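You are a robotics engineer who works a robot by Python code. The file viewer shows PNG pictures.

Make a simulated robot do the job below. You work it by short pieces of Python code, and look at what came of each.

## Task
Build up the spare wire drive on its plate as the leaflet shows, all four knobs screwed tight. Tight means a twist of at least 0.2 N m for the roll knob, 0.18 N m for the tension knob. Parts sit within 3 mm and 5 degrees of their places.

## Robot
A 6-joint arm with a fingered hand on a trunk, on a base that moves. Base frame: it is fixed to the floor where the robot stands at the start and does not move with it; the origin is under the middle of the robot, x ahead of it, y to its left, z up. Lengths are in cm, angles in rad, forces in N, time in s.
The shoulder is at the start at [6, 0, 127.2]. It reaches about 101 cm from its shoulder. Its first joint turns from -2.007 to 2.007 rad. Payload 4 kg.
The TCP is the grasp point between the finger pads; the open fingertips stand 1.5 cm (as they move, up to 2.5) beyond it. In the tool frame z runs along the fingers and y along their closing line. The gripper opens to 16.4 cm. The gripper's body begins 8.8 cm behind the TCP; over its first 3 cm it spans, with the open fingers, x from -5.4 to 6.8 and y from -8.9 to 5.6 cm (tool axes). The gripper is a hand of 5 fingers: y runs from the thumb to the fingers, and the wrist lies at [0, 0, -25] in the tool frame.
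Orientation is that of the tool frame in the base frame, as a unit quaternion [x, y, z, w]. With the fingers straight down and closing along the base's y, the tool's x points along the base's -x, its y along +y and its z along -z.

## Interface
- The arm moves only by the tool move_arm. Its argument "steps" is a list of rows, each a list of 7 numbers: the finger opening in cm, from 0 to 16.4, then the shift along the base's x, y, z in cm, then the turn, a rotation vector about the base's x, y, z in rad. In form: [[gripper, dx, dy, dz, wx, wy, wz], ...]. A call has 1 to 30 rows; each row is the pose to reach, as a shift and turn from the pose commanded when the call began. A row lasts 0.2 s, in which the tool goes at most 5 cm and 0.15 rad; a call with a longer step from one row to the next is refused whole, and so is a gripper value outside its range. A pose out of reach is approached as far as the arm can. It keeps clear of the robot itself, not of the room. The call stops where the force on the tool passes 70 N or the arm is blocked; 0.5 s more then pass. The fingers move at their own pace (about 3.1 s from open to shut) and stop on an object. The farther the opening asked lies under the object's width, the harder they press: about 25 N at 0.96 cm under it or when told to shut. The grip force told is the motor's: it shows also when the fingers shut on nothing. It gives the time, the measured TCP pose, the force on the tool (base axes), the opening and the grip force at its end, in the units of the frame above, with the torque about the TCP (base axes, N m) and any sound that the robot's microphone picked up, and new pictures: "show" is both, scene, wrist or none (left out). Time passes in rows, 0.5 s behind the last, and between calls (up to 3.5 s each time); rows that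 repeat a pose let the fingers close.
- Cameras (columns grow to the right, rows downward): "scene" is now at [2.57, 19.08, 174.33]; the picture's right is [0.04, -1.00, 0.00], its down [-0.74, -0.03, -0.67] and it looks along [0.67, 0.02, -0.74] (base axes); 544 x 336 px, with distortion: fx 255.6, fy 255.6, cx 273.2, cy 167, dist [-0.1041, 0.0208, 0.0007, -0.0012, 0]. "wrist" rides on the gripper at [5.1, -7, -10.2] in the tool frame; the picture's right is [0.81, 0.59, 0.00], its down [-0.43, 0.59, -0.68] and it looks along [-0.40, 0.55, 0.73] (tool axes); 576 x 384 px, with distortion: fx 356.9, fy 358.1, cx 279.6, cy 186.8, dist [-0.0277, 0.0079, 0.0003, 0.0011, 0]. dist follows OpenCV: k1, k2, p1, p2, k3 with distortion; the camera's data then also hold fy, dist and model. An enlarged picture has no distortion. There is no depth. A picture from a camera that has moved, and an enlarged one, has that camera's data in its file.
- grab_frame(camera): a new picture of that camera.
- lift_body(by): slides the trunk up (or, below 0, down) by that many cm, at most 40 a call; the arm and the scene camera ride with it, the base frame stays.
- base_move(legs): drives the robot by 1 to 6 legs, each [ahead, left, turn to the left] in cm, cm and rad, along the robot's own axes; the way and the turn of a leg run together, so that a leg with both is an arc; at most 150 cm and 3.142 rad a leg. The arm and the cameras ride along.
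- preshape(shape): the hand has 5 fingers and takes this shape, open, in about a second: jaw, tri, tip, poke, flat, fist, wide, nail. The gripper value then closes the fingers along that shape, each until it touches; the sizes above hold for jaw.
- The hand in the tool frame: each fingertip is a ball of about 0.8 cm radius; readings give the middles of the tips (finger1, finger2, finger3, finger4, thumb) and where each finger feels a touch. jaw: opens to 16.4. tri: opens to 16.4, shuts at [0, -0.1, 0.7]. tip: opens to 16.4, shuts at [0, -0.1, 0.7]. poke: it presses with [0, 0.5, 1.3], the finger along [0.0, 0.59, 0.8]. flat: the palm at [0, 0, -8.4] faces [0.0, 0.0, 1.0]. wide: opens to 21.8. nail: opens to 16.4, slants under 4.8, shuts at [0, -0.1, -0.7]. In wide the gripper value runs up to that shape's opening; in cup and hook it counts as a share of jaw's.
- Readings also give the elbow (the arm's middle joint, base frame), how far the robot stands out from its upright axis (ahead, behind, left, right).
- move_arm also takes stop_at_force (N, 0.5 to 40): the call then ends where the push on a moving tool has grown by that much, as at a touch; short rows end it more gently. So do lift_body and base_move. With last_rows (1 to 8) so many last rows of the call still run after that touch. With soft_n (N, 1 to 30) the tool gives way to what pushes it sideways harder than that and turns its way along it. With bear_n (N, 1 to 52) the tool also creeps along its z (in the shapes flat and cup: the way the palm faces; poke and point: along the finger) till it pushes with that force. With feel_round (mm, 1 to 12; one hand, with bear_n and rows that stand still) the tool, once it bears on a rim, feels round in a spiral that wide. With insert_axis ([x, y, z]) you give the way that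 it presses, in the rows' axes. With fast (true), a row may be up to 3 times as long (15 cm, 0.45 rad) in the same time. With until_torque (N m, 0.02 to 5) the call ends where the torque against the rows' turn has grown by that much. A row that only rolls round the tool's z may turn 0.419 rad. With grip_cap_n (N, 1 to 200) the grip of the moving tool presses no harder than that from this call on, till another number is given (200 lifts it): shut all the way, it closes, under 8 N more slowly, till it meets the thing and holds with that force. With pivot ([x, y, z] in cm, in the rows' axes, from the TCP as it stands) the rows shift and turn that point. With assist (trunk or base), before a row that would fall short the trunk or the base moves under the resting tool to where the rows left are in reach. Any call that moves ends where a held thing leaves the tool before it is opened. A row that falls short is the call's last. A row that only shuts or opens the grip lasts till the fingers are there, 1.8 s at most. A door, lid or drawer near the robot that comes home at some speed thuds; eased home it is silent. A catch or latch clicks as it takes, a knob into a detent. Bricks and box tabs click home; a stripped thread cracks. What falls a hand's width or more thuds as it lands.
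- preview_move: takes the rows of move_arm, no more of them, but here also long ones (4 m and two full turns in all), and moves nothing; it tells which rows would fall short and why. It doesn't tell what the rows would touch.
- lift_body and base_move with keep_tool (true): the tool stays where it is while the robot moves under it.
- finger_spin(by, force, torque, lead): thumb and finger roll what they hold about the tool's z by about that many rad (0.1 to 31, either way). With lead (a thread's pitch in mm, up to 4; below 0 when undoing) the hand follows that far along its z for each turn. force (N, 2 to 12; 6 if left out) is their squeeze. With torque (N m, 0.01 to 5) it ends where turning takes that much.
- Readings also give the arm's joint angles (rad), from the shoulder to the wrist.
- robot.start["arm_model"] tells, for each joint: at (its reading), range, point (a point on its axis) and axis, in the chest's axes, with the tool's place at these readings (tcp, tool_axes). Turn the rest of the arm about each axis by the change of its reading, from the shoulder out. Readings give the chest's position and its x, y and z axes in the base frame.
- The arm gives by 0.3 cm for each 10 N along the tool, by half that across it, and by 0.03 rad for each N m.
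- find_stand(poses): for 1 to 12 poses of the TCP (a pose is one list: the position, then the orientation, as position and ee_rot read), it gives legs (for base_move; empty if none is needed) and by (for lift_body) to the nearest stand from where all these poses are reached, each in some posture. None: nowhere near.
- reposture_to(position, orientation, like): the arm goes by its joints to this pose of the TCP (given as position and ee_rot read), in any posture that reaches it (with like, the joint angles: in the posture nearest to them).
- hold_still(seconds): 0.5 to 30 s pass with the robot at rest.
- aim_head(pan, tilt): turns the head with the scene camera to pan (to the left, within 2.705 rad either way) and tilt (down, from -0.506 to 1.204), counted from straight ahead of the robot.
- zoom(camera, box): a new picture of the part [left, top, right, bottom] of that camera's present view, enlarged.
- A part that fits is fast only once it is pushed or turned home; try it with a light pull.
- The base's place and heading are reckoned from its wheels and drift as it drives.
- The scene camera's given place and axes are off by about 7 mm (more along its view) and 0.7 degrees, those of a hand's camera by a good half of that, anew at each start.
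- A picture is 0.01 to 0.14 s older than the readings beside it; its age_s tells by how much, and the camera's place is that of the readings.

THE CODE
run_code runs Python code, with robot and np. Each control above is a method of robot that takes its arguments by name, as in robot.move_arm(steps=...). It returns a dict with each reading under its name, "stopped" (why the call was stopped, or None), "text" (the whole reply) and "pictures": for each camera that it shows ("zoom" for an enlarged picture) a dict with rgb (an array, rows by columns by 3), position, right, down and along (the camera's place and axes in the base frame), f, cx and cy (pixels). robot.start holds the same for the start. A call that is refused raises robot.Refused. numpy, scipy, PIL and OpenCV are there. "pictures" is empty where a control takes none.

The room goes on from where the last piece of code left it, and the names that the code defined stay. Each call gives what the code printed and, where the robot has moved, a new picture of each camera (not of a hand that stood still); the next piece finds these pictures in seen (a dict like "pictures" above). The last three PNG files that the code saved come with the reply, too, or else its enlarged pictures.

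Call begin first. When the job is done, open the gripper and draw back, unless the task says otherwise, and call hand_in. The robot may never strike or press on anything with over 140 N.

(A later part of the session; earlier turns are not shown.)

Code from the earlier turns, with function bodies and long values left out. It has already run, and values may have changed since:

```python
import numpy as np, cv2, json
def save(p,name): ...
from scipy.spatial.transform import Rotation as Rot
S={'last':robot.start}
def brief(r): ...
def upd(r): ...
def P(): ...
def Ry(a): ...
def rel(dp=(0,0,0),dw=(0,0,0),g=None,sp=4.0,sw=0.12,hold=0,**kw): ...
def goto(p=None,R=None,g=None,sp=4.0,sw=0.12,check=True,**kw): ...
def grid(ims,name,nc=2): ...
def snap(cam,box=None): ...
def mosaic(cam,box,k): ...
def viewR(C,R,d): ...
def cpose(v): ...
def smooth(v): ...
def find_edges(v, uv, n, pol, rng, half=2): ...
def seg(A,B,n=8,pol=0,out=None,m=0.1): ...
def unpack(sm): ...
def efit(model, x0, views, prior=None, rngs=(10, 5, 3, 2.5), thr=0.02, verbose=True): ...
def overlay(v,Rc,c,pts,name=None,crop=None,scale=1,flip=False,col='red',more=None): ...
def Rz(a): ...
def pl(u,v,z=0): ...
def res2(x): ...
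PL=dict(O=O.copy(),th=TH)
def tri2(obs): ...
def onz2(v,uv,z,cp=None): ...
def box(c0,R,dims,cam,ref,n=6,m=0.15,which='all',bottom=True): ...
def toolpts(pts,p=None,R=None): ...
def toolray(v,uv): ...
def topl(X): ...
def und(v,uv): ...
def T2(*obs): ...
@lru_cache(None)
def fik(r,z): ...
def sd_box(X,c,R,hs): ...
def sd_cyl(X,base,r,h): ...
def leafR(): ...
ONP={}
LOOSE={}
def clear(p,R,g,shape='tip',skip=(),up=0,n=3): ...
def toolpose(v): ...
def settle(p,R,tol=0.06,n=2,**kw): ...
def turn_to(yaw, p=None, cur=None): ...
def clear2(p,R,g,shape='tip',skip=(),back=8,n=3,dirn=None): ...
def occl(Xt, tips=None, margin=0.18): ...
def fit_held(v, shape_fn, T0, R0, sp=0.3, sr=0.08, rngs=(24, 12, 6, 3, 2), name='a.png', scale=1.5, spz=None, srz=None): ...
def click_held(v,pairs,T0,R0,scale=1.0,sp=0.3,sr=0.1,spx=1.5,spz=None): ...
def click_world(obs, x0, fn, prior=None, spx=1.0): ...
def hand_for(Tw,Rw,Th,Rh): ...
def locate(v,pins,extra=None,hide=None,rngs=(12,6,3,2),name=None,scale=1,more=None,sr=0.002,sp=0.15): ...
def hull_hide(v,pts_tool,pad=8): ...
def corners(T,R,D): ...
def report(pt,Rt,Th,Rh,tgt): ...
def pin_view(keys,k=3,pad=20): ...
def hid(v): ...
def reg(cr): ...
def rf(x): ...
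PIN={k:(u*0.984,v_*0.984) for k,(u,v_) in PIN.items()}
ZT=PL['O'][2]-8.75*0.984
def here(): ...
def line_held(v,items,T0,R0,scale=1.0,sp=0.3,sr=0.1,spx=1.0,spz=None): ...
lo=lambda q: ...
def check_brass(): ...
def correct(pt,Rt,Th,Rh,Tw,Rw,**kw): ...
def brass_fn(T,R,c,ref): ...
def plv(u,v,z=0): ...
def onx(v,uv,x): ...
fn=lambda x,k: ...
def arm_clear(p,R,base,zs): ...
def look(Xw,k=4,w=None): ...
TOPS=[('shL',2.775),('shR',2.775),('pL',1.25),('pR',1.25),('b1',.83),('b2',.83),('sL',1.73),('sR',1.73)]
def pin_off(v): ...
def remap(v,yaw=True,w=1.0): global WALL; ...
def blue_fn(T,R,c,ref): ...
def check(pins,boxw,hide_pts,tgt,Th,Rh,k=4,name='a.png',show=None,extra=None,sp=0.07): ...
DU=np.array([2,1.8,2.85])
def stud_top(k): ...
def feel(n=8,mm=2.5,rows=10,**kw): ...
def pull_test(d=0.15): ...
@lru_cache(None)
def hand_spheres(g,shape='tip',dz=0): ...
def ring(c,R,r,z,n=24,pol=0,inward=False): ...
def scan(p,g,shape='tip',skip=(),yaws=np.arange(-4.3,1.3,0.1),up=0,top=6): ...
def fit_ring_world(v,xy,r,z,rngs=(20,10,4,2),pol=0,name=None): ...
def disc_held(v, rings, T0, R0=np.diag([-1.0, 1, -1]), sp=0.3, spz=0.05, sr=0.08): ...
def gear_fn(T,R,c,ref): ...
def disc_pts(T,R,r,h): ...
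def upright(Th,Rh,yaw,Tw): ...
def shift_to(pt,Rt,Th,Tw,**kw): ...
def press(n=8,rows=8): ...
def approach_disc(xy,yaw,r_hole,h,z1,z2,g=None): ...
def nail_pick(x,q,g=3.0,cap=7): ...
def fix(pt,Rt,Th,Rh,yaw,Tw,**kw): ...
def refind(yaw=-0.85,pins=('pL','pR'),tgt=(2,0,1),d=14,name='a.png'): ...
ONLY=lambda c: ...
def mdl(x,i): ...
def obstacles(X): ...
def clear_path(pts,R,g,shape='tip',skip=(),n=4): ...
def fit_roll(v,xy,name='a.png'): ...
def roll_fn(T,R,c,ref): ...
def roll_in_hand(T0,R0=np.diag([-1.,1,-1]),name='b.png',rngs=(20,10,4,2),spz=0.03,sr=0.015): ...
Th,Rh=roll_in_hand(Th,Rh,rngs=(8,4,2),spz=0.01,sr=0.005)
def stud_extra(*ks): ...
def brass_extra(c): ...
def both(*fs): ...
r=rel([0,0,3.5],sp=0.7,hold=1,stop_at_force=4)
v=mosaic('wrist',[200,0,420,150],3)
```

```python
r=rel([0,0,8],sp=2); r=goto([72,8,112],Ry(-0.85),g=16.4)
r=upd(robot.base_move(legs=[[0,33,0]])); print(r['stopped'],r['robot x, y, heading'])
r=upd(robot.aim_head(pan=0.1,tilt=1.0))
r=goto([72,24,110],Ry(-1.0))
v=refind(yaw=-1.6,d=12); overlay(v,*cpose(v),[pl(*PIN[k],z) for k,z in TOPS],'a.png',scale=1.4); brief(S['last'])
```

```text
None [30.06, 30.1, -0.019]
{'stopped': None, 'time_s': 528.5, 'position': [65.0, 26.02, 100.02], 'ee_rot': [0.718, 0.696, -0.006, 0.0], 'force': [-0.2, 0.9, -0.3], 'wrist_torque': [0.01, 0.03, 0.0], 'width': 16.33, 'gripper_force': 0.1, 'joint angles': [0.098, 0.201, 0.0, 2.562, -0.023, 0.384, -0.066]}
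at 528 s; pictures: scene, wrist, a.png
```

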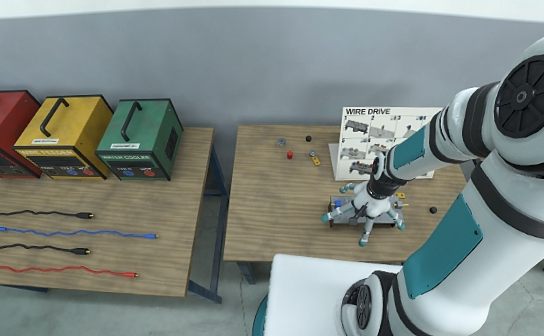

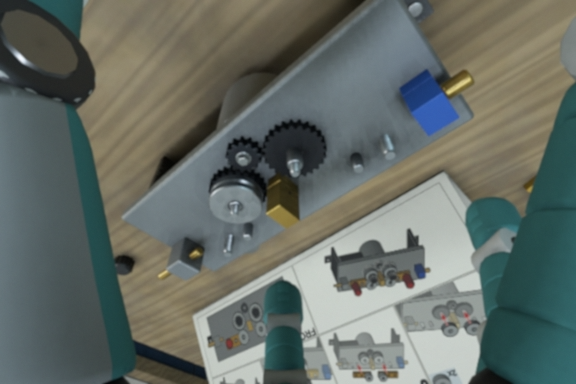

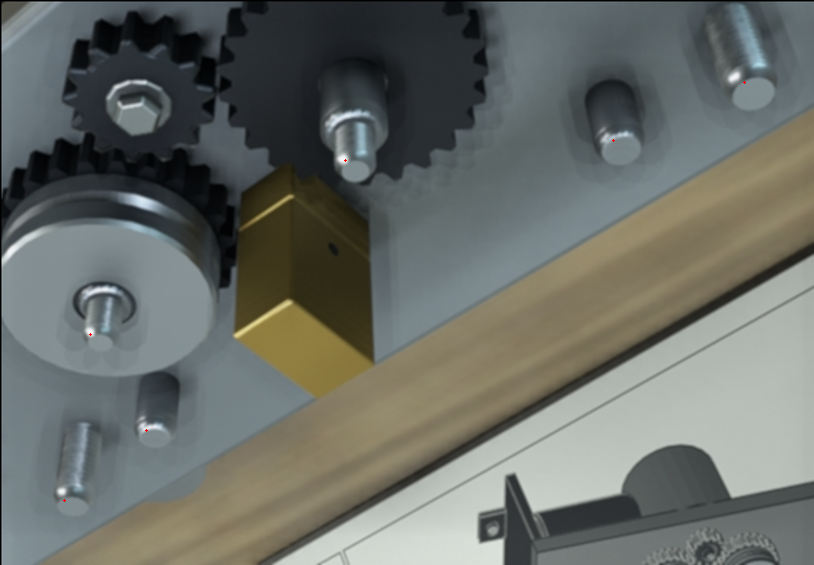

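```python
locate(v,['pL','pR'],extra=stud_extra('shL'),rngs=(16,10,5,2),sp=0.2,sr=0.003); remap(v)
pts=dict(roll=[103,51.5,ZT+1],red=[94.7,47.5,ZT+1.7],blk=[105.5,40,ZT+1],arm=[96,38.6,ZT+1])
r=goto([72,32,106],Ry(-1.3)); WL={k:[] for k in pts}
for yaw,c in[(-1.0,[101,45,ZT]),(-2.2,[99,45,ZT])]:
    p,R=viewR(c,Ry(yaw),15); print(p,clear(p,R,16.4,up=6)); r=goto(p+[0,0,6],R); r=goto(p,R,hold=1)
    for k in pts: WL[k].append(look(pts[k],3.3))
grid([v['rgb'] for k in('roll','red') for v in WL[k]],'a.png'); grid([v['rgb'] for k in('blk','arm') for v in WL[k]],'b.png')
```

```text
edges used [54] of [72] rms 0.32045193793171006
locate dx [-0.218 -0.013 -0.078 -0.003 -0.004  0.   ] sd [0.032 0.02  0.033 0.002 0.002 0.001]
remap [ 0.177 -0.049  0.069] yaw -0.0007676472840368758 {'O': array([70.041, 20.482, 90.496]), 'th': np.float64(0.08504927140600517)}
[90.793 45.593 92.861] [(2.64, 'leaflet', 'f4'), (7.23, 'redL', 'f3'), (8.21, 'armL3', 'f3')]
[95.854 54.729 92.861] [(6.56, 'redL', 'f3'), (8.44, 'rollL', 'f2'), (8.69, 'armL3', 'f3')]
at 537 s; pictures: scene, wrist, a.png, b.png
```

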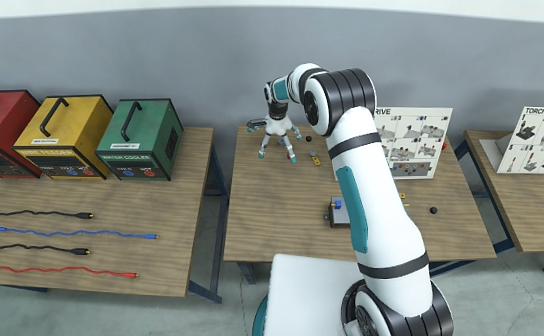

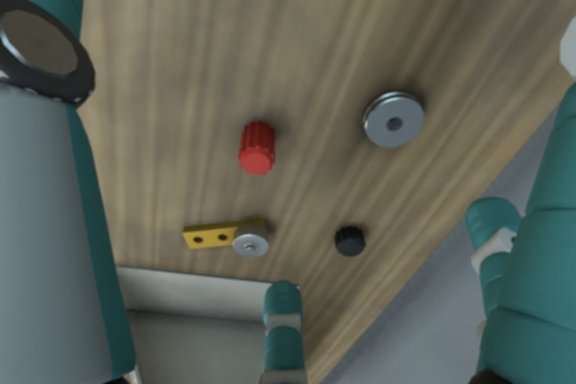

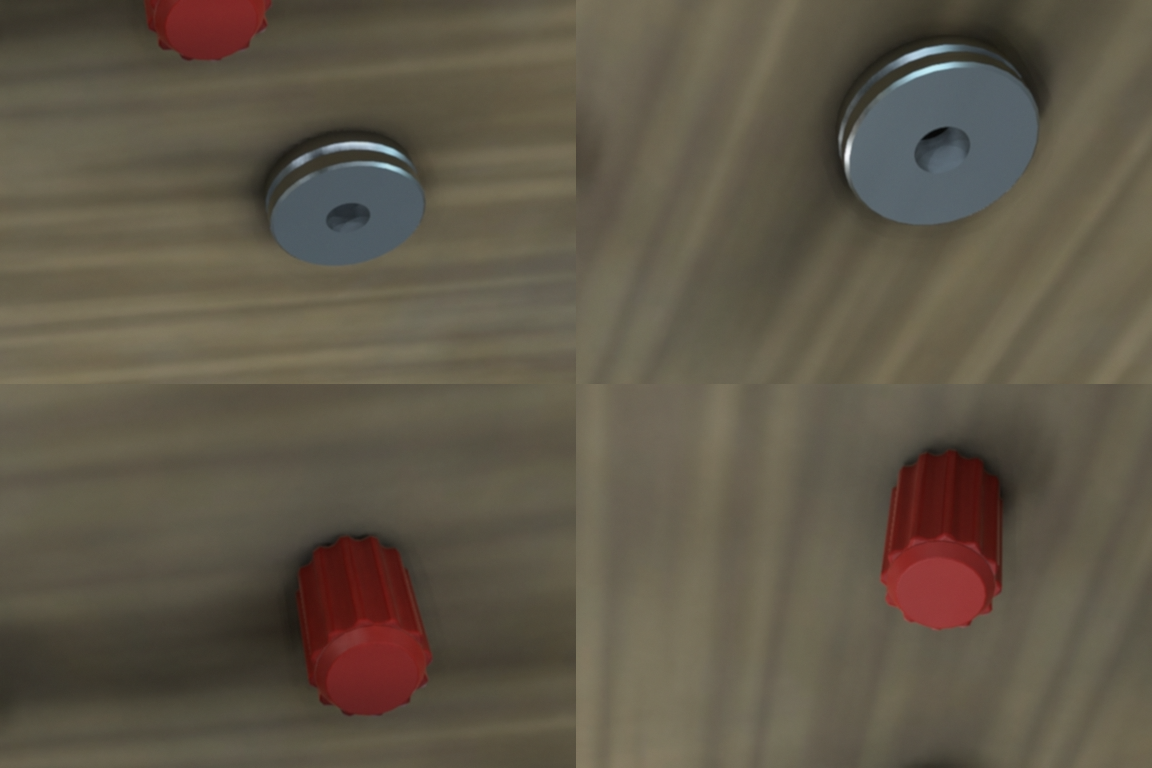

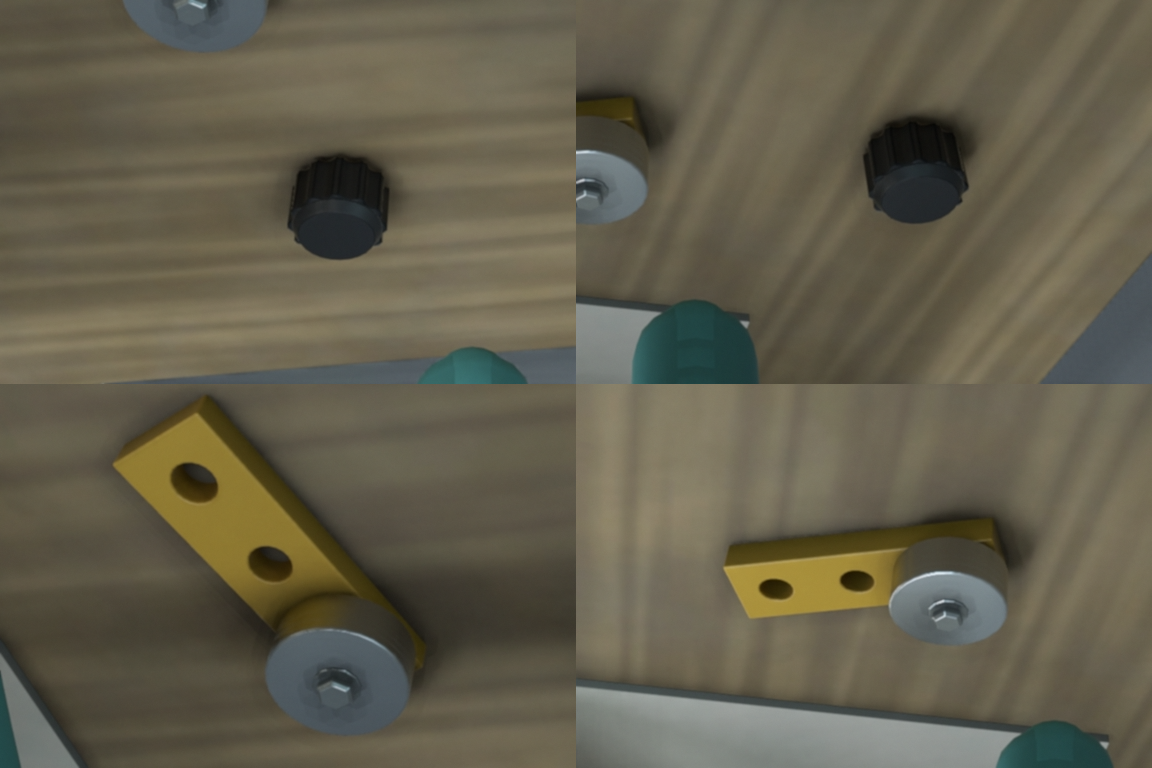

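```python
def tt(k,a,b):
    q,e=T2((WL[k][0],a),(WL[k][1],b)); print(k,q,round(q[2]-ZT,2),e); return q
RL=tt('roll',(348,217),(942-576,150)); KL=tt('red',(370,677-384),(941-576,592-384)); BL_=tt('blk',(338,234),(918-576,198))
h1=tt('arm',(194,482-384),(775-576,588-384)); h2=tt('arm',(270,563-384),(857-576,580-384)); bo=tt('arm',(334,692-384),(946-576,621-384)); ro=tt('arm',(339,681-384),(948-576,608-384))
c1=tt('arm',(113,463-384),(748-576,618-384)); c2=tt('arm',(200,408-384),(724-576,566-384)); c3=tt('arm',(206,394-384),(729-576,543-384))
ax=(h2-h1)[:2]; ax/=np.linalg.norm(ax); ay=np.array([-ax[1],ax[0]]); print('yaw',np.arctan2(ax[1],ax[0]))
for nm,q in dict(h2=h2,bo=bo,ro=ro,c1=c1,c2=c2,c3=c3,far=onz2(WL['arm'][1],(993-576,518-384),c3[2])).items(): print(nm,(q-h1)[:2]@ax,(q-h1)[:2]@ay,q[2]-ZT)
LOOSE.update(rollL=(*RL[:2],1.8,1.2),redL=(*KL[:2],1.15,3.5),blkL=(*BL_[:2],1.2,1.8),armL1=(*h1[:2],1.5,0.7),armL2=(*h2[:2],1.5,0.7),armL3=(*bo[:2],1.6,2.4))
scan(np.r_[RL[:2],ZT+1.65],4.8,'tip',skip=('table','rollL'),up=10,top=8)
```

```text
roll [103.866  53.024  83.056] 1.17 [0.057 0.057]
red [95.962 48.9   85.209] 3.32 [0.042 0.042]
blk [106.395  41.185  83.692] 1.81 [0.058 0.058]
arm [93.827 37.181 82.714] 0.83 [0.032 0.032]
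arm [95.821 38.147 82.68 ] 0.79 [0.047 0.047]
arm [98.033 39.259 84.285] 2.4 [0.073 0.073]
arm [98.056 39.297 83.904] 2.02 [0.068 0.068]
arm [93.321 35.768 82.765] 0.88 [0.054 0.054]
arm [92.375 37.703 82.682] 0.8 [0.093 0.093]
arm [92.407 37.636 81.911] 0.02 [0.019 0.019]
yaw 0.4512856649557843
h2 2.2160642550731957 9.082230764571695e-17 0.7940216641398905
bo 4.691553727668841 0.03629571114409777 2.398767985249961
ro 4.728138645355588 0.059858882738743596 2.0173966020057605
c1 -1.0711750124473989 -1.0505091907500494 0.879029002186968
c2 -1.079420588339344 1.103266928175684 0.7953463427686529
c3 -1.0790966687430938 1.0294544103161434 0.024771519348178117
far 6.019804966920526 0.991989263415966 0.024771519348178117
   (3.26, -0.5, [(3.26, 'redL', 'th'), (4.27, 'blkL', 'f4')])
   (2.79, -0.4, [(2.79, 'redL', 'f1'), (4.46, 'wall', 'f4')])
   (2.78, -0.6, [(2.78, 'redL', 'th'), (3.25, 'blkL', 'f4')])
   (2.3, -4.3, [(2.3, 'wall', 'cam'), (3.11, 'redL', 'f2')])
   (2.23, -0.7, [(2.23, 'blkL', 'f4'), (2.35, 'redL', 'th')])
   (2.12, -2.9, [(2.12, 'wall', 'f1'), (2.68, 'redL', 'f4')])
   (2.1, 1.1, [(2.1, 'redL', 'f2'), (2.2, 'armL3', 'f1')])
   (2.06, -4.2, [(2.06, 'wall', 'cam'), (3.3, 'redL', 'f3')])
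at 537 s; pictures: none, as the robot has not moved
```

```python
pg=np.r_[RL[:2],ZT+1.65]; yr=-0.5
r=goto([97,52,98],Ry(-1.4),g=4.8); r=goto(pg+[0,0,12],Ry(yr)); r=rel(g=4.8,hold=2); r=goto(pg+[0,0,5],Ry(yr),sp=2); r=goto(pg+[0,0,1.8],Ry(yr),stop_at_force=3,hold=1); brief(r)
v=look(np.r_[RL[:2],ZT+1],3); x=fit_roll(v,RL[:2]); q,Rt=toolpose(v); print(x,x-RL[:2],x-q[:2],q[2]-ZT)
assert np.linalg.norm(x-RL[:2])<0.4
r=rel([*(x-q[:2]),-1.2],sp=0.5,stop_at_force=3,hold=1)
r=rel([0,0,-1.2],sp=0.1,stop_at_force=2.0); q0,R0=here(); print('touch z',q0[2]-ZT,q0[:2]-x,r.get('touch')); assert q0[2]-ZT<1.85
S['g']=2.6
r=upd(robot.move_arm(steps=[[2.6,0,0,0,0,0,0]]*6,bear_n=2,grip_cap_n=10)); print(r['stopped'],r['width'],r['gripper_force'],r.get('touch'),r['mean force'])
r=rel([0,0,2],sp=0.4,hold=1); print(r['stopped'],r['width'],r['gripper_force'],r.get('touch'))
r=rel([-1,0,7],sp=1.5)
Th,Rh=roll_in_hand(np.array([0.1,0.0,1.55])); print(Th,Rh[:,2])
```

```text
{'stopped': None, 'time_s': 545.3, 'position': [103.83, 53.05, 85.62], 'ee_rot': [0.249, 0.969, 0.001, -0.002], 'force': [-0.2, 0.3, 0.3], 'wrist_torque': [0.01, -0.01, -0.02], 'width': 4.81, 'gripper_force': 0.3, 'joint angles': [-0.351, 1.401, 0.0, 0.745, 0.005, 0.993, -0.74]}
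edges used [19] of [31] rms 0.36187451784721886
[103.983  53.033] [0.118 0.008] [ 0.155 -0.042] 3.719689749825335
STOPPED stopped in row 8: the force on the tool changed by as much as was asked; the commanded pose now lies on the row's line, as far along as the tool got
touch z 1.733833492801196 [0.02  0.104] [None, None, None, None, [-0.11, -3.44, 1.62]]
None 3.37 9.6 [None, [1.19, 1.48, 0.92], [-1.08, 1.39, 0.58], None, [-0.08, -1.91, 0.65]] [0.15, 0.27, 1.75]
None 3.4 9.8 [None, [1.16, 1.37, 0.55], [-1.0, 1.4, 0.58], None, [-0.11, -1.75, 0.54]]
edges used [21] of [45] rms 0.5204056628416543
held dx [-0.067 -0.059 -0.052 -0.021 -0.017 -0.   ] sd [0.014 0.024 0.025 0.009 0.007 0.001]
[ 0.033 -0.059  1.498] [ 0.017 -0.021 -1.   ]
at 554 s; pictures: scene, wrist, a.png, b.png
```

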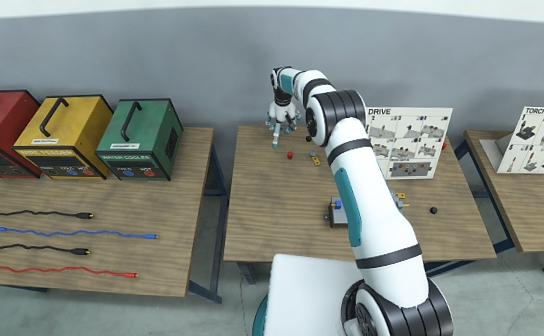

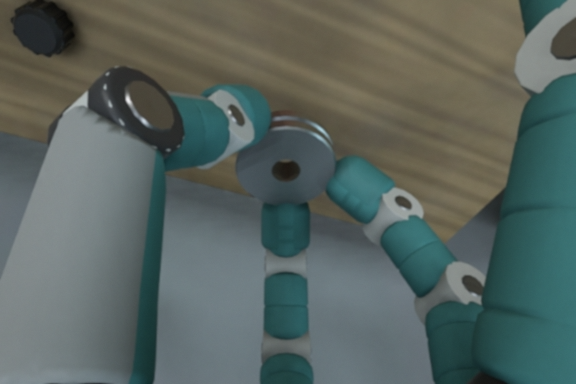

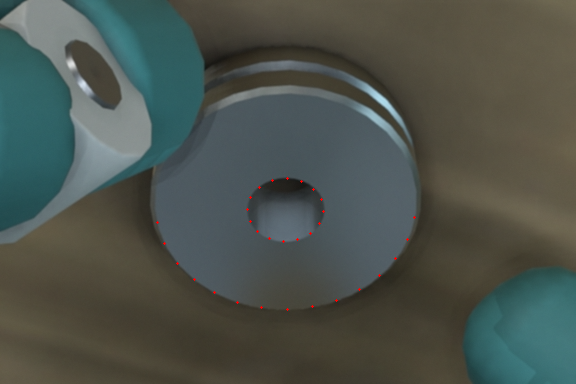

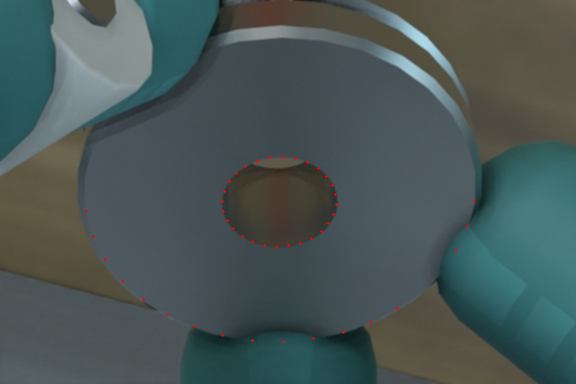

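```python
LOOSE.pop('rollL')
for y in(-1.0,-1.05,-1.1,-1.15): print(y,clear(pl(*PIN['shL'],0.8+1.55),Ry(y),4.1,'tip',skip=('legs','shL','gearL'),up=3,n=4))
yg=-1.08
r=goto([84,48,104],Ry(-0.8),sp=3); r=goto(pl(*PIN['shL'],13),Ry(yg),sp=3)
Rh=Rot.from_rotvec(0.5*Rot.from_matrix(Rh@np.diag([-1.,1,-1])).as_rotvec()).as_matrix()@np.diag([-1.,1,-1])
p,R=upright(Th,Rh,yg,pl(*PIN['shL'],5.6)); r=goto(p+[0,0,2],R,sp=2); r=goto(p,R,sp=1,hold=1); print(r['touch'])
Th,Rh=roll_in_hand(Th,Rh,rngs=(10,4,2),spz=0.02,sr=0.01)
pt,Rt,v=check(['pL'],[140,0,420,150],disc_pts(Th,Rh,1.85,1.2),PIN['shL'],Th,Rh,k=3,extra=stud_extra('shL','shR'))
```

```text
-1.0 [(0.07, 'pinion', 'th'), (0.62, 'sR', 'f4'), (0.69, 'outlet', 'f4'), (0.72, 'tube', 'f4')]
-1.05 [(0.11, 'pinion', 'th'), (0.62, 'outlet', 'f4'), (0.68, 'brass', 'f3'), (0.68, 'tube', 'f4')]
-1.1 [(0.17, 'pinion', 'th'), (0.51, 'brass', 'f3'), (0.57, 'outlet', 'f4'), (0.74, 'pL', 'f2')]
-1.15 [(0.25, 'pinion', 'th'), (0.34, 'brass', 'f3'), (0.62, 'pL', 'f2'), (0.68, 'outlet', 'f4')]
[None, [1.08, 1.57, 0.6], [-1.0, 1.53, 0.58], None, [-0.08, -1.78, 0.58]]
edges used [28] of [47] rms 0.24317889962086722
held dx [-0.022  0.002 -0.004  0.009  0.     0.   ] sd [0.01  0.013 0.016 0.004 0.005 0.001]
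edges used [17] of [19] rms 0.3192835097626157
locate dx [ 0.037 -0.113  0.01  -0.001 -0.    -0.   ] sd [0.04  0.017 0.058 0.002 0.002 0.002]
part at (plate axes) [-0.006  2.7    5.525] off [-0.006 -0.006] rot [-0.009  0.005 -1.172]
at 560 s; pictures: scene, wrist, b.png, a.png
```

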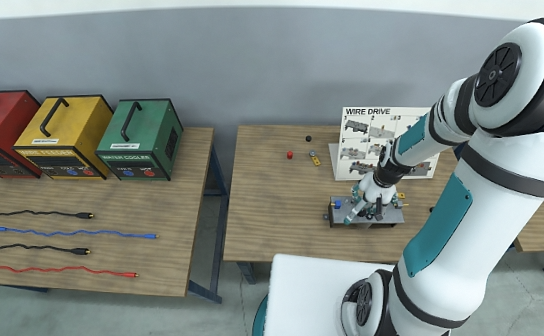

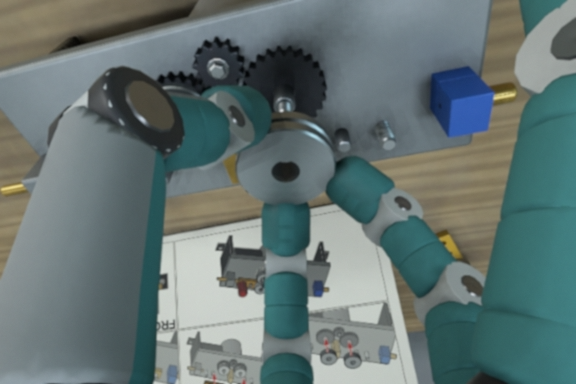

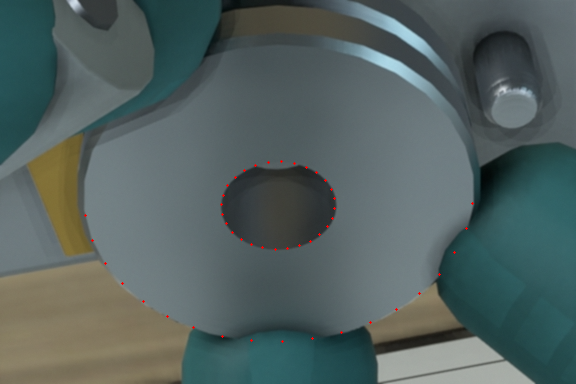

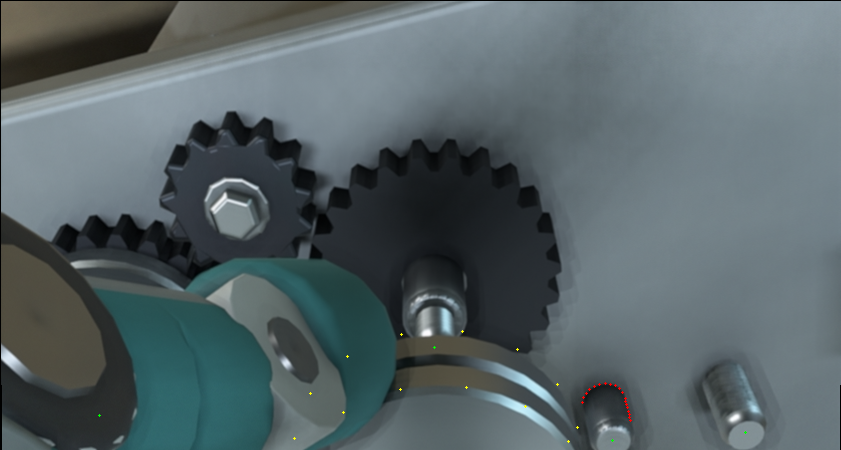

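```python
def blue_extra(c): return box(pl(1.897,10.81,0.013),Rz(PL['th']),DU-0.026,c,(pl(1.897,10.81,0),Rz(PL['th']),DU),n=10,m=0.12,which='sil',bottom=False)
r=fix(pt,Rt,Th,Rh,yg,pl(*PIN['shL'],3.1),sp=0.6,hold=1)
r=rel([0,0,-0.8],sp=0.2,stop_at_force=2.5,hold=1)
pt,Rt,v=check([],[230,20,520,230],disc_pts(Th,Rh,1.85,1.2),PIN['shL'],Th,Rh,k=3,extra=blue_extra,sp=0.06)
```

```text
edges used [3] of [3] rms 0.2307377342523428
locate dx [-0.015  0.023 -0.     0.     0.     0.   ] sd [0.051 0.035 0.06  0.002 0.002 0.002]
part at (plate axes) [-0.029  2.572  2.295] off [-0.029 -0.134] rot [ 0.002  0.003 -1.163]
at 563 s; pictures: scene, wrist, a.png
```

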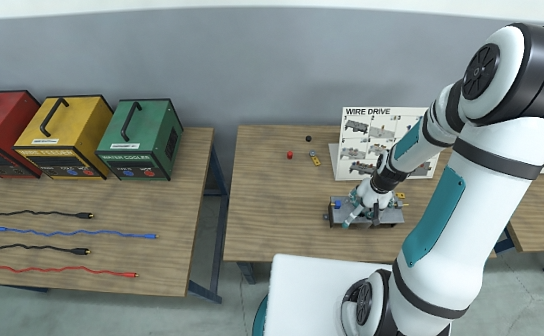

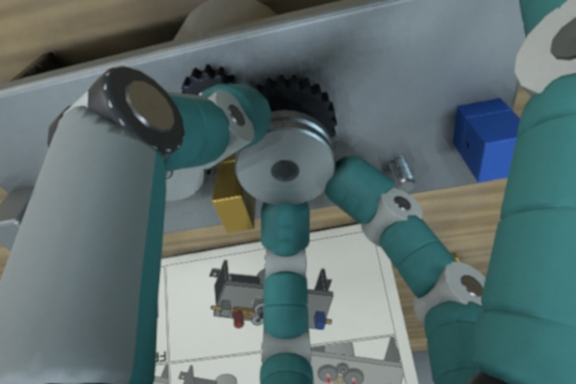

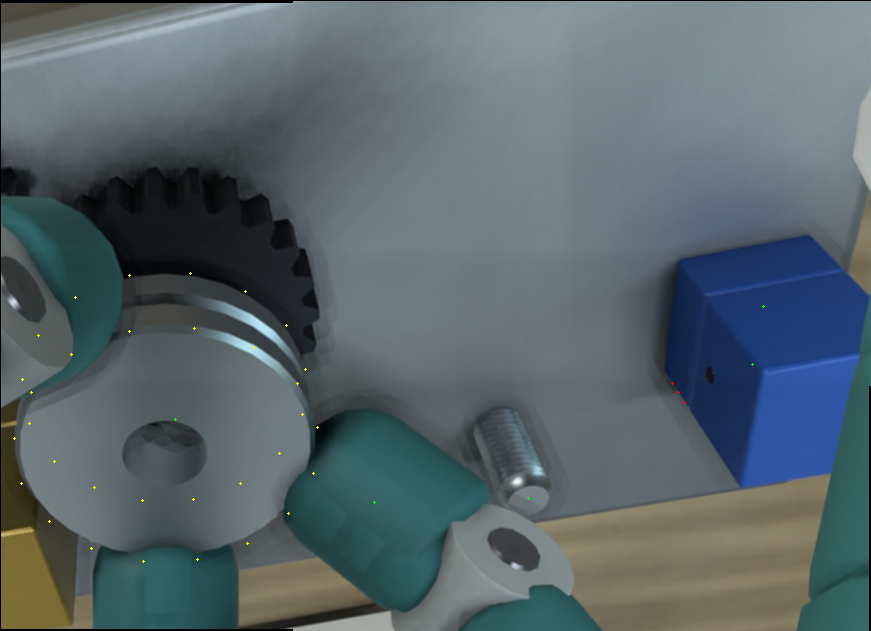

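```python
r=rel(plv(0.02,0.125,0),hold=1)
r=rel([0,0,-1.7],sp=0.08,stop_at_force=3); print(r.get('touch'),r.get('heard')); q,Rt=here(); print(topl(q+Rt.apply(Th)))
save(mosaic('wrist',[200,90,392,218],3),'a.png')
```

```text
STOPPED stopped in row 22: the force on the tool changed by as much as was asked; the commanded pose now lies on the row's line, as far along as the tool got
[None, [1.07, 1.35, 0.63], [-0.99, 1.49, 0.58], None, [0.01, -1.97, 0.63]] None
[0.044 2.81  0.908]
at 569 s; pictures: scene, wrist, a.png
```

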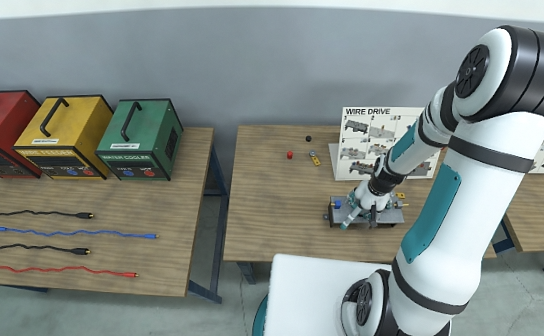

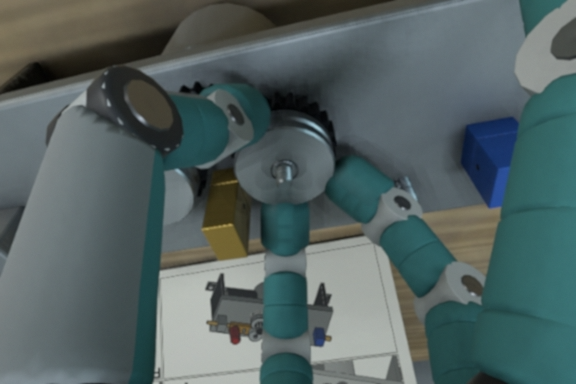

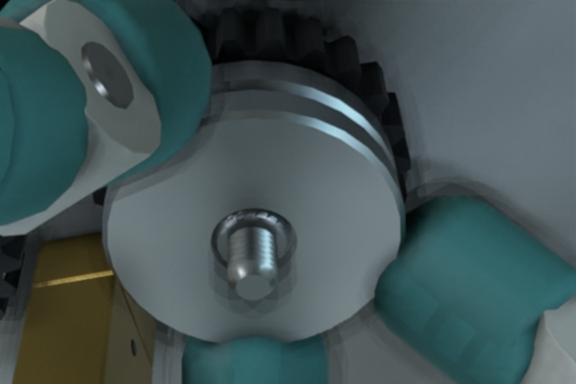

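```python
r=press(5,5)
r=rel(g=4.1,hold=4); print(r['width'],r.get('touch'),r.get('heard'),r['mean force'])
r=rel([0,0,3.5],sp=0.7,hold=1,stop_at_force=4); r=rel([0,0,5],sp=2); r=rel(g=16.4,hold=8)
ONP['rollL']=('cyl',*PIN['shL'],0.8,1.8,1.2)
v=refind(yaw=-2.4,d=12,tgt=(0,0,1)); pt,Rt=locate(v,['pL','pR'],extra=stud_extra('shL','shR'),rngs=(14,8,4,2),sp=0.1,name='a.png',scale=1.3,more=lambda pt,Rt:[(ring(pl(*PIN['shR']),np.eye(3),1.72,2.0)+ring(pl(*PIN['shL']),np.eye(3),1.72,2.0),'yellow')]); remap(v,yaw=False,w=0.5)
AR=np.array([81.7,6,ZT+1]); WL['armR']=[]
r=goto([72,10,106],Ry(-1.2))
for yaw in(0.3,1.0):
    p,R=viewR(AR,Ry(yaw),17); print(p,clear(p,R,16.4,up=6)); r=goto(p+[0,0,8],R); r=goto(p,R,hold=1); WL['armR'].append(look(AR,3.5))
    if yaw==0.3: WL['blkR']=[look([74.6,-9.8,ZT+1],3.5)]
grid([v['rgb'] for v in WL['armR']],'b.png')
```

```text
{'stopped': None, 'heard': None, 'mean force': [-0.77, -1.25, 2.81], 'force': [-0.6, -0.1, 3.4], 'touch': [None, [1.15, 1.39, 0.62], [-0.93, 1.38, 0.61], None, [-0.03, -1.92, 0.56]]} [0.075 2.892 2.284]
4.04 None None [-0.26, -0.39, 0.01]
edges used [56] of [90] rms 0.3487883238876194
locate dx [ 0.077 -0.004 -0.129 -0.003  0.001  0.003] sd [0.016 0.015 0.03  0.001 0.002 0.001]
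remap [-0.07   0.055  0.12 ] yaw 0.0 {'O': array([70.006, 20.509, 90.496]), 'th': np.float64(0.08504927140600517)}
[77.958 -4.967 95.325] [(5.94, 'tube', 'f2'), (6.79, 'leaflet', 'f4'), (6.85, 'plate', 'f3')]
[85.903 -4.799 95.325] [(1.4, 'leaflet', 'f4'), (1.5, 'prop', 'f4'), (7.87, 'plate', 'f3')]
would fall short: row 5, 6 (row 5: joint 6 at its end (1 is at the shoulder); short by 0.8 cm and 0.052 rad; no clear posture reaches the last pose from here; it does with the base 10.0 cm ahead and 0.0 to the left; it does with the tool turned by [-0.262, -0.052, 0.0] rad about the base axes; with assist the robot looks for a place from which the rows are in reach)
fingertips at the last pose, as now bent (base frame): [[82.9, -16.1, 104.4], [77.0, -5.3, 102.7], [82.7, 3.6, 102.8], [95.0, 2.6, 104.5], [93.6, -9.7, 102.8]]
Traceback (most recent call last):
  File "code116", line 10, in <module>
    p,R=viewR(AR,Ry(yaw),17); print(p,clear(p,R,16.4,up=6)); r=goto(p+[0,0,8],R); r=goto(p,R,hold=1); WL['armR'].append(look(AR,3.5))
                                                               ~~~~^^^^^^^^^^^^^
  File "code8", line 24, in goto
    if not t.startswith('every row is in reach'): print(t); raise RuntimeError('reach')
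                                                            ^^^^^^^^^^^^^^^^^^^^^^^^^^^
RuntimeError: reach
at 591 s; pictures: scene, wrist, a.png
```

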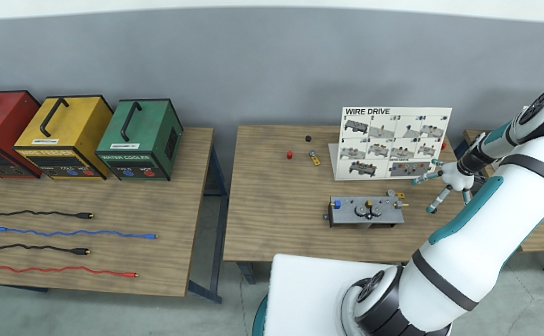

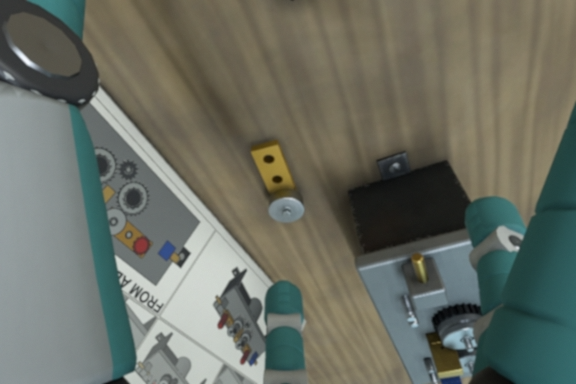

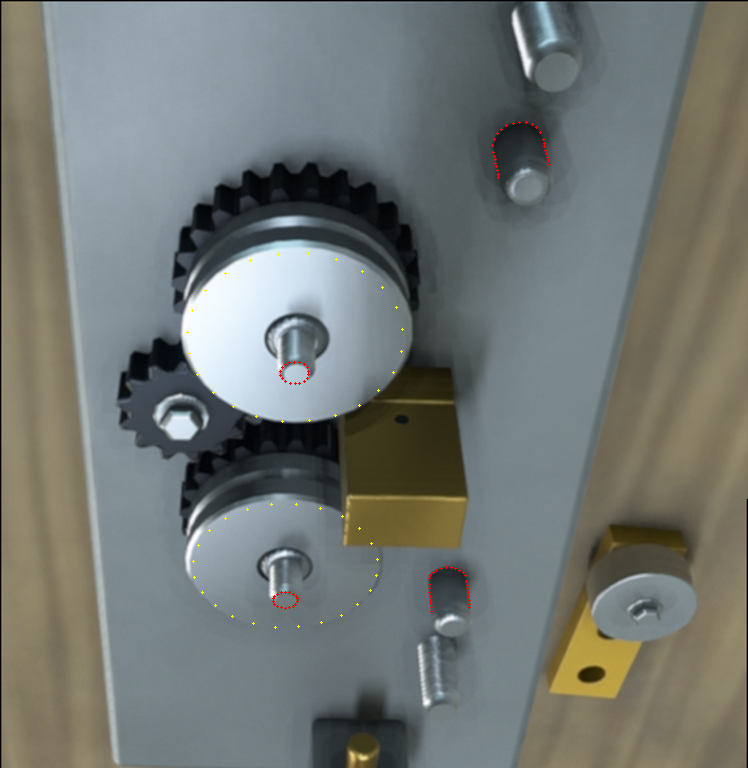

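```python
v=WL['armR'][0]; save(v,'a.png'); save(WL['blkR'][0],'b.png')
wv=snap('wrist'); o1=onz2(wv,und(wv,(268.5,159)),ZT+0.8); o2=onz2(wv,und(wv,(277,179)),ZT+0.8); o3=onz2(wv,und(wv,(286.5,209.5)),ZT+2.0); print(o1,o2,o3,np.linalg.norm((o3-o1)[:2]))
ARM=dict(L=(h1[:2],0.4513),R=(o1[:2],np.arctan2(*(o3-o1)[1::-1]))); print(ARM)
LOOSE.pop('armR')
def yaw_of_thumb(az,lo=-4.2): return (az+np.pi/2-lo)%(2*np.pi)+lo
for nm,(o,a_) in ARM.items():
    c=np.r_[o+4.71*np.array([np.cos(a_),np.sin(a_)]),ZT+1.7+0.8]; print('pick',nm,c)
    for rel_ in range(30,360,15):
        cl=clear(c,Ry(yaw_of_thumb(a_+np.pi+np.radians(rel_))),4.0,skip=('table','armL1','armL2','armL3'),up=12,n=2)
        if cl[0][0]>-0.5: print('  thumb from bar',rel_,round(yaw_of_thumb(a_+np.pi+np.radians(rel_)),2),cl)
for nm,sg in(('L',1),('R',-1)):
    print('place',nm)
    for rel_ in range(0,360,15):
        y=yaw_of_thumb(PL['th']+sg*np.pi/2+np.radians(rel_)); cl=clear(pl(3.45,2.7*sg,0.95+1.7+0.8),Ry(y),3.6,up=3,n=2)
        if cl[0][0]>-0.1: print('  thumb from bar',rel_,round(y,2),cl)
```

```text
[81.527  3.188 82.686] [81.567  5.373 82.686] [81.573  7.864 83.886] 4.6766340792088545
{'L': (array([93.827, 37.181]), 0.4513), 'R': (array([81.527,  3.188]), np.float64(1.5609692251496559))}
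pick L [98.066 39.235 84.386]
  thumb from bar 30 -0.6 [(0.69, 'leafbase', 'f4'), (2.36, 'leaflet', 'th')]
  thumb from bar 45 -0.33 [(1.18, 'leafbase', 'f4'), (1.53, 'leaflet', 'th')]
  thumb from bar 60 -0.07 [(-0.34, 'leaflet', 'cam'), (3.19, 'leafbase', 'f4')]
  thumb from bar 150 1.5 [(0.58, 'leaflet', 'f1'), (0.69, 'leafbase', 'f1')]
  thumb from bar 165 1.76 [(0.69, 'leafbase', 'f1'), (1.32, 'redL', 'f4')]
  thumb from bar 195 -4.0 [(-0.22, 'redL', 'f4'), (1.29, 'leaflet', 'f2')]
  thumb from bar 210 -3.74 [(1.35, 'leaflet', 'f2'), (2.22, 'redL', 'f4')]
  thumb from bar 225 -3.48 [(0.42, 'blkL', 'f1'), (1.97, 'leaflet', 'f2')]
  thumb from bar 255 -2.95 [(0.55, 'blkL', 'f1'), (1.82, 'leaflet', 'f3')]
  thumb from bar 270 -2.69 [(1.21, 'leaflet', 'f3'), (2.74, 'blkL', 'f1')]
  thumb from bar 285 -2.43 [(1.45, 'leaflet', 'f3'), (3.22, 'blkL', 'f2')]
  thumb from bar 300 -2.17 [(1.01, 'leaflet', 'f4'), (2.37, 'leafbase', 'f4')]
pick R [81.573  7.897 84.386]
  thumb from bar 75 1.3 [(0.25, 'leaflet', 'f4'), (0.28, 'plate', 'f3')]
  thumb from bar 225 -2.37 [(-0.2, 'plate', 'th'), (0.0, 'legs', 'th')]
  thumb from bar 270 -1.58 [(-0.49, 'plate', 'th'), (-0.09, 'legs', 'th')]
place L
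  thumb from bar 45 -2.27 [(0.16, 'brass', 'f3'), (0.19, 'rollL', 'th')]
  thumb from bar 60 -2.01 [(-0.05, 'rollL', 'th'), (0.62, 'shL', 'th')]
  thumb from bar 105 -1.22 [(-0.08, 'shL', 'th'), (-0.05, 'rollL', 'th')]
  thumb from bar 195 0.35 [(0.04, 'rollL', 'f2'), (0.43, 'brass', 'th')]
  thumb from bar 210 0.61 [(-0.05, 'rollL', 'f2'), (0.33, 'shL', 'f2')]
  thumb from bar 255 1.39 [(-0.05, 'rollL', 'f2'), (0.19, 'shL', 'f2')]
  thumb from bar 330 -3.58 [(-0.05, 'rollL', 'f3'), (0.02, 'brass', 'f2')]
place R
  thumb from bar 30 0.61 [(-0.05, 'rollR', 'f2'), (0.02, 'brass', 'f3')]
  thumb from bar 105 1.92 [(-0.05, 'rollR', 'f3'), (0.19, 'shR', 'f3')]
  thumb from bar 150 -3.58 [(-0.05, 'rollR', 'f3'), (0.33, 'shR', 'f3')]
  thumb from bar 165 -3.32 [(0.04, 'rollR', 'f3'), (0.43, 'brass', 'th')]
  thumb from bar 255 -1.75 [(-0.08, 'shR', 'th'), (-0.05, 'rollR', 'th')]
  thumb from bar 300 -0.96 [(-0.05, 'rollR', 'th'), (0.62, 'shR', 'th')]
  thumb from bar 315 -0.7 [(0.16, 'brass', 'f2'), (0.19, 'rollR', 'th')]
at 591 s; pictures: a.png, b.png
```

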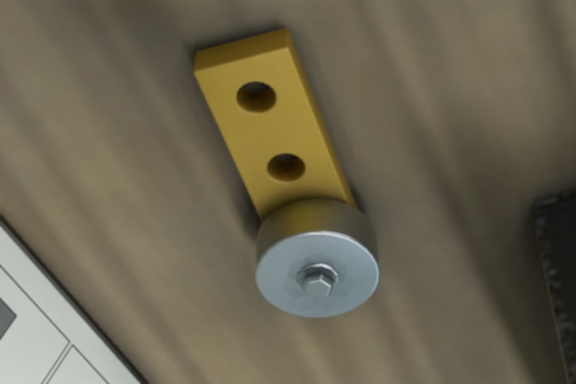

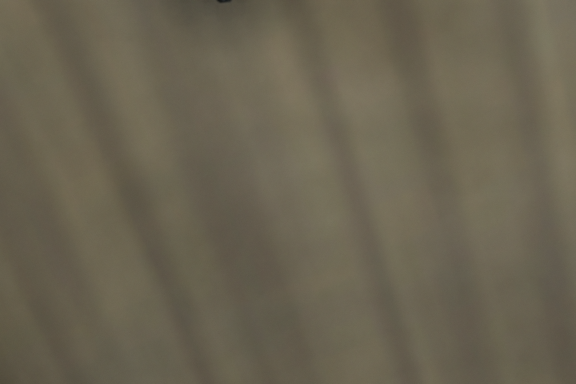

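```python
def arm_fn(T,R,c,ref):
    # origin: roller axis at the bar's underside; +x toward the bar's outer end
    sm=ring(T+R@[4.7,0,0],R,0.43,0.8,n=20)+ring(T+R@[2.5,0,0],R,0.43,0.8,n=20)
    sm+=ring(T,R,1.475,1.99,n=30)
    for s_ in(1,-1): sm+=seg(T+R@[1.9,s_*1.03,0.79],T+R@[5.7,s_*1.03,0.79],n=10)
    sm+=seg(T+R@[5.76,-1.0,0.79],T+R@[5.76,1.0,0.79],n=6)
    return sm
def fit_arm_world(v,x0,name='a.png',rngs=(20,10,4,2)):
    pt,Rt=toolpose(v); Rc,c=cpose(v); f=lambda x: arm_fn(np.r_[x[:2],ZT],Rz(x[2]),c,None)
    vis=~occl(Rt.inv().apply(np.array([s[0] for s in f(x0)])-pt),v['last']['fingertips'])
    m=lambda x,i:(Rc,c,[s for s,k in zip(f(x),vis) if k]); x,sd=efit(m,x0,[v],rngs=rngs); overlay(v,*m(x,0),name,scale=1.3); return x
o,a_=ARM['L']; xa=np.r_[o+4.71*np.array([np.cos(a_),np.sin(a_)]),a_+np.pi]
ya=yaw_of_thumb(xa[2]+np.radians(46)); print(ya)
r=goto([74,5,108],Ry(0),g=4.2); r=goto([78,34,108],Ry(ya)); r=goto([90,44,104],Ry(ya)); 
pg=np.r_[xa[:2],ZT+0.13+1.62+0.6]; print(clear_path([P(),pg+[0,2,10],pg+[0,0,2.2],pg],Ry(ya),4.2,skip=('table','armL1','armL2','armL3')))
r=goto(pg+[0,2,10],Ry(ya),sp=2); r=goto(pg+[0,0,2.2],Ry(ya),stop_at_force=3,hold=1); brief(r)
v=mosaic('wrist',[190,0,400,180],3); x=fit_arm_world(v,xa); q,Rt=toolpose(v); print(x,x-xa,x[:2]-q[:2],q[2]-ZT)
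```

```text
-0.3166448708775045
[(1.18, 'leafbase', 'f4'), (1.8, 'leaflet', 'cam'), (2.9, 'blkL', 'f3'), (2.91, 'redL', 'f2')]
{'stopped': None, 'time_s': 603.1, 'position': [98.1, 39.19, 86.21], 'ee_rot': [0.159, 0.987, 0.002, 0.0], 'force': [-0.3, -0.8, -0.1], 'wrist_torque': [-0.03, 0.0, 0.01], 'width': 4.15, 'gripper_force': 0.0, 'joint angles': [-0.169, 1.112, 0.0, 1.319, 0.007, 0.707, -1.11]}
edges used [10] of [91] rms 0.375211542245757
[98.171 39.392  3.603] [0.106 0.157 0.01 ] [0.019 0.167] 4.46829306122639
at 603 s; pictures: scene, wrist, a.png
```

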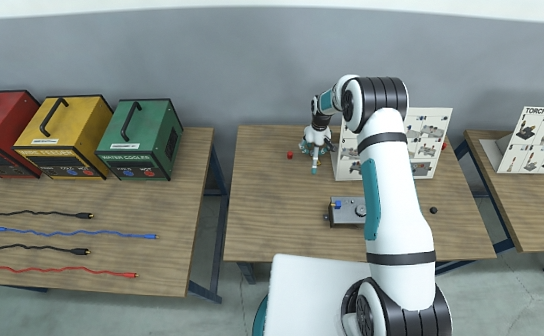

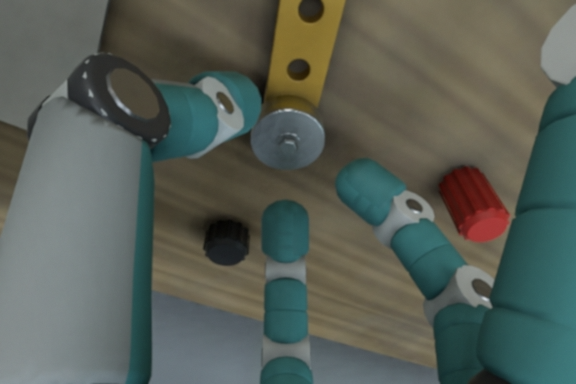

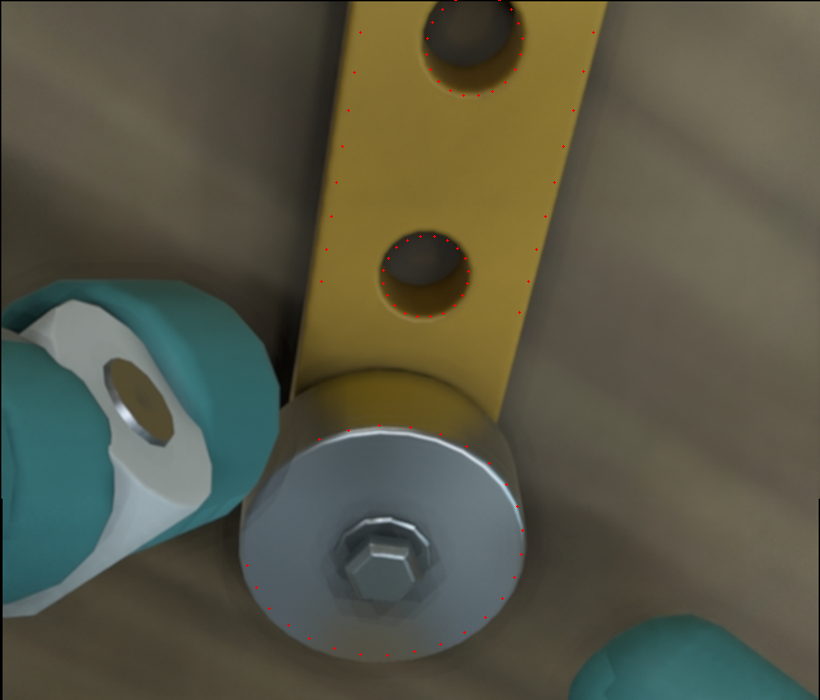

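```python
AD=np.array([4.7,2.5,0.46,1.5,1.09])
def arm_fn(T,R,c,ref,D=None):
    D=AD if D is None else D
    sm=ring(T+R@[D[0],0,0],R,D[2],0.8,n=20)+ring(T+R@[D[1],0,0],R,D[2],0.8,n=20)
    sm+=[s for i,s in enumerate(ring(T,R,D[3],1.98,n=36)) if 8<i<28]
    for s_ in(1,-1): sm+=seg(T+R@[1.9,s_*D[4],0.78],T+R@[5.0,s_*D[4],0.78],n=12)
    return sm
Rc,c=cpose(v); m=lambda x,i:(Rc,c,arm_fn(np.r_[x[:2],x[8]],Rz(x[2]),c,None,x[3:8]))
x2,sd=efit(m,np.r_[x,AD,ZT],[v],rngs=(8,4,2),prior=lambda x:np.array([(x[3]-x[4]-2.207)/0.005,(x[8]-ZT)/0.1,(x[3]-4.71)/0.03])); print(x2,sd); overlay(v,*m(x2,0),'a.png',scale=1.3)
AD=x2[3:8].copy(); x=x2[:3]
r=rel([*(x[:2]-q[:2]),-1.0],sp=0.5,stop_at_force=3,hold=1)
q,Rt=here(); r=rel([0,0,pg[2]-q[2]],sp=0.2,stop_at_force=2,hold=1); q0,R0=here(); print(q0-np.r_[x[:2],ZT],r.get('touch'))
r=rel(g=2.0,hold=6,grip_cap_n=14); print(r['stopped'],r['width'],r['gripper_force'],r.get('touch'),r['mean force'])
q0,R0=here()
r=rel([0,0,2],sp=0.4,hold=1); print(r['stopped'],r['width'],r['gripper_force'],r.get('touch'))
```

```text
edges used [48] of [83] rms 0.2582085163001105
[98.161 39.359  3.607  4.751  2.545  0.449  1.521  1.101 81.995] [0.028 0.022 0.001 0.018 0.017 0.003 0.011 0.005 0.051]
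[-0.023  0.072  2.372] None
None 2.8 9.9 [None, [0.91, 1.2, 0.58], [-0.92, 1.25, 0.64], None, [-0.01, -1.44, 0.59]] [-0.06, -0.02, 0.17]
None 2.74 14.0 [None, [0.86, 1.1, 0.61], [-0.9, 1.27, 0.65], None, [-0.03, -1.56, 0.62]]
at 610 s; pictures: scene, wrist, a.png
```

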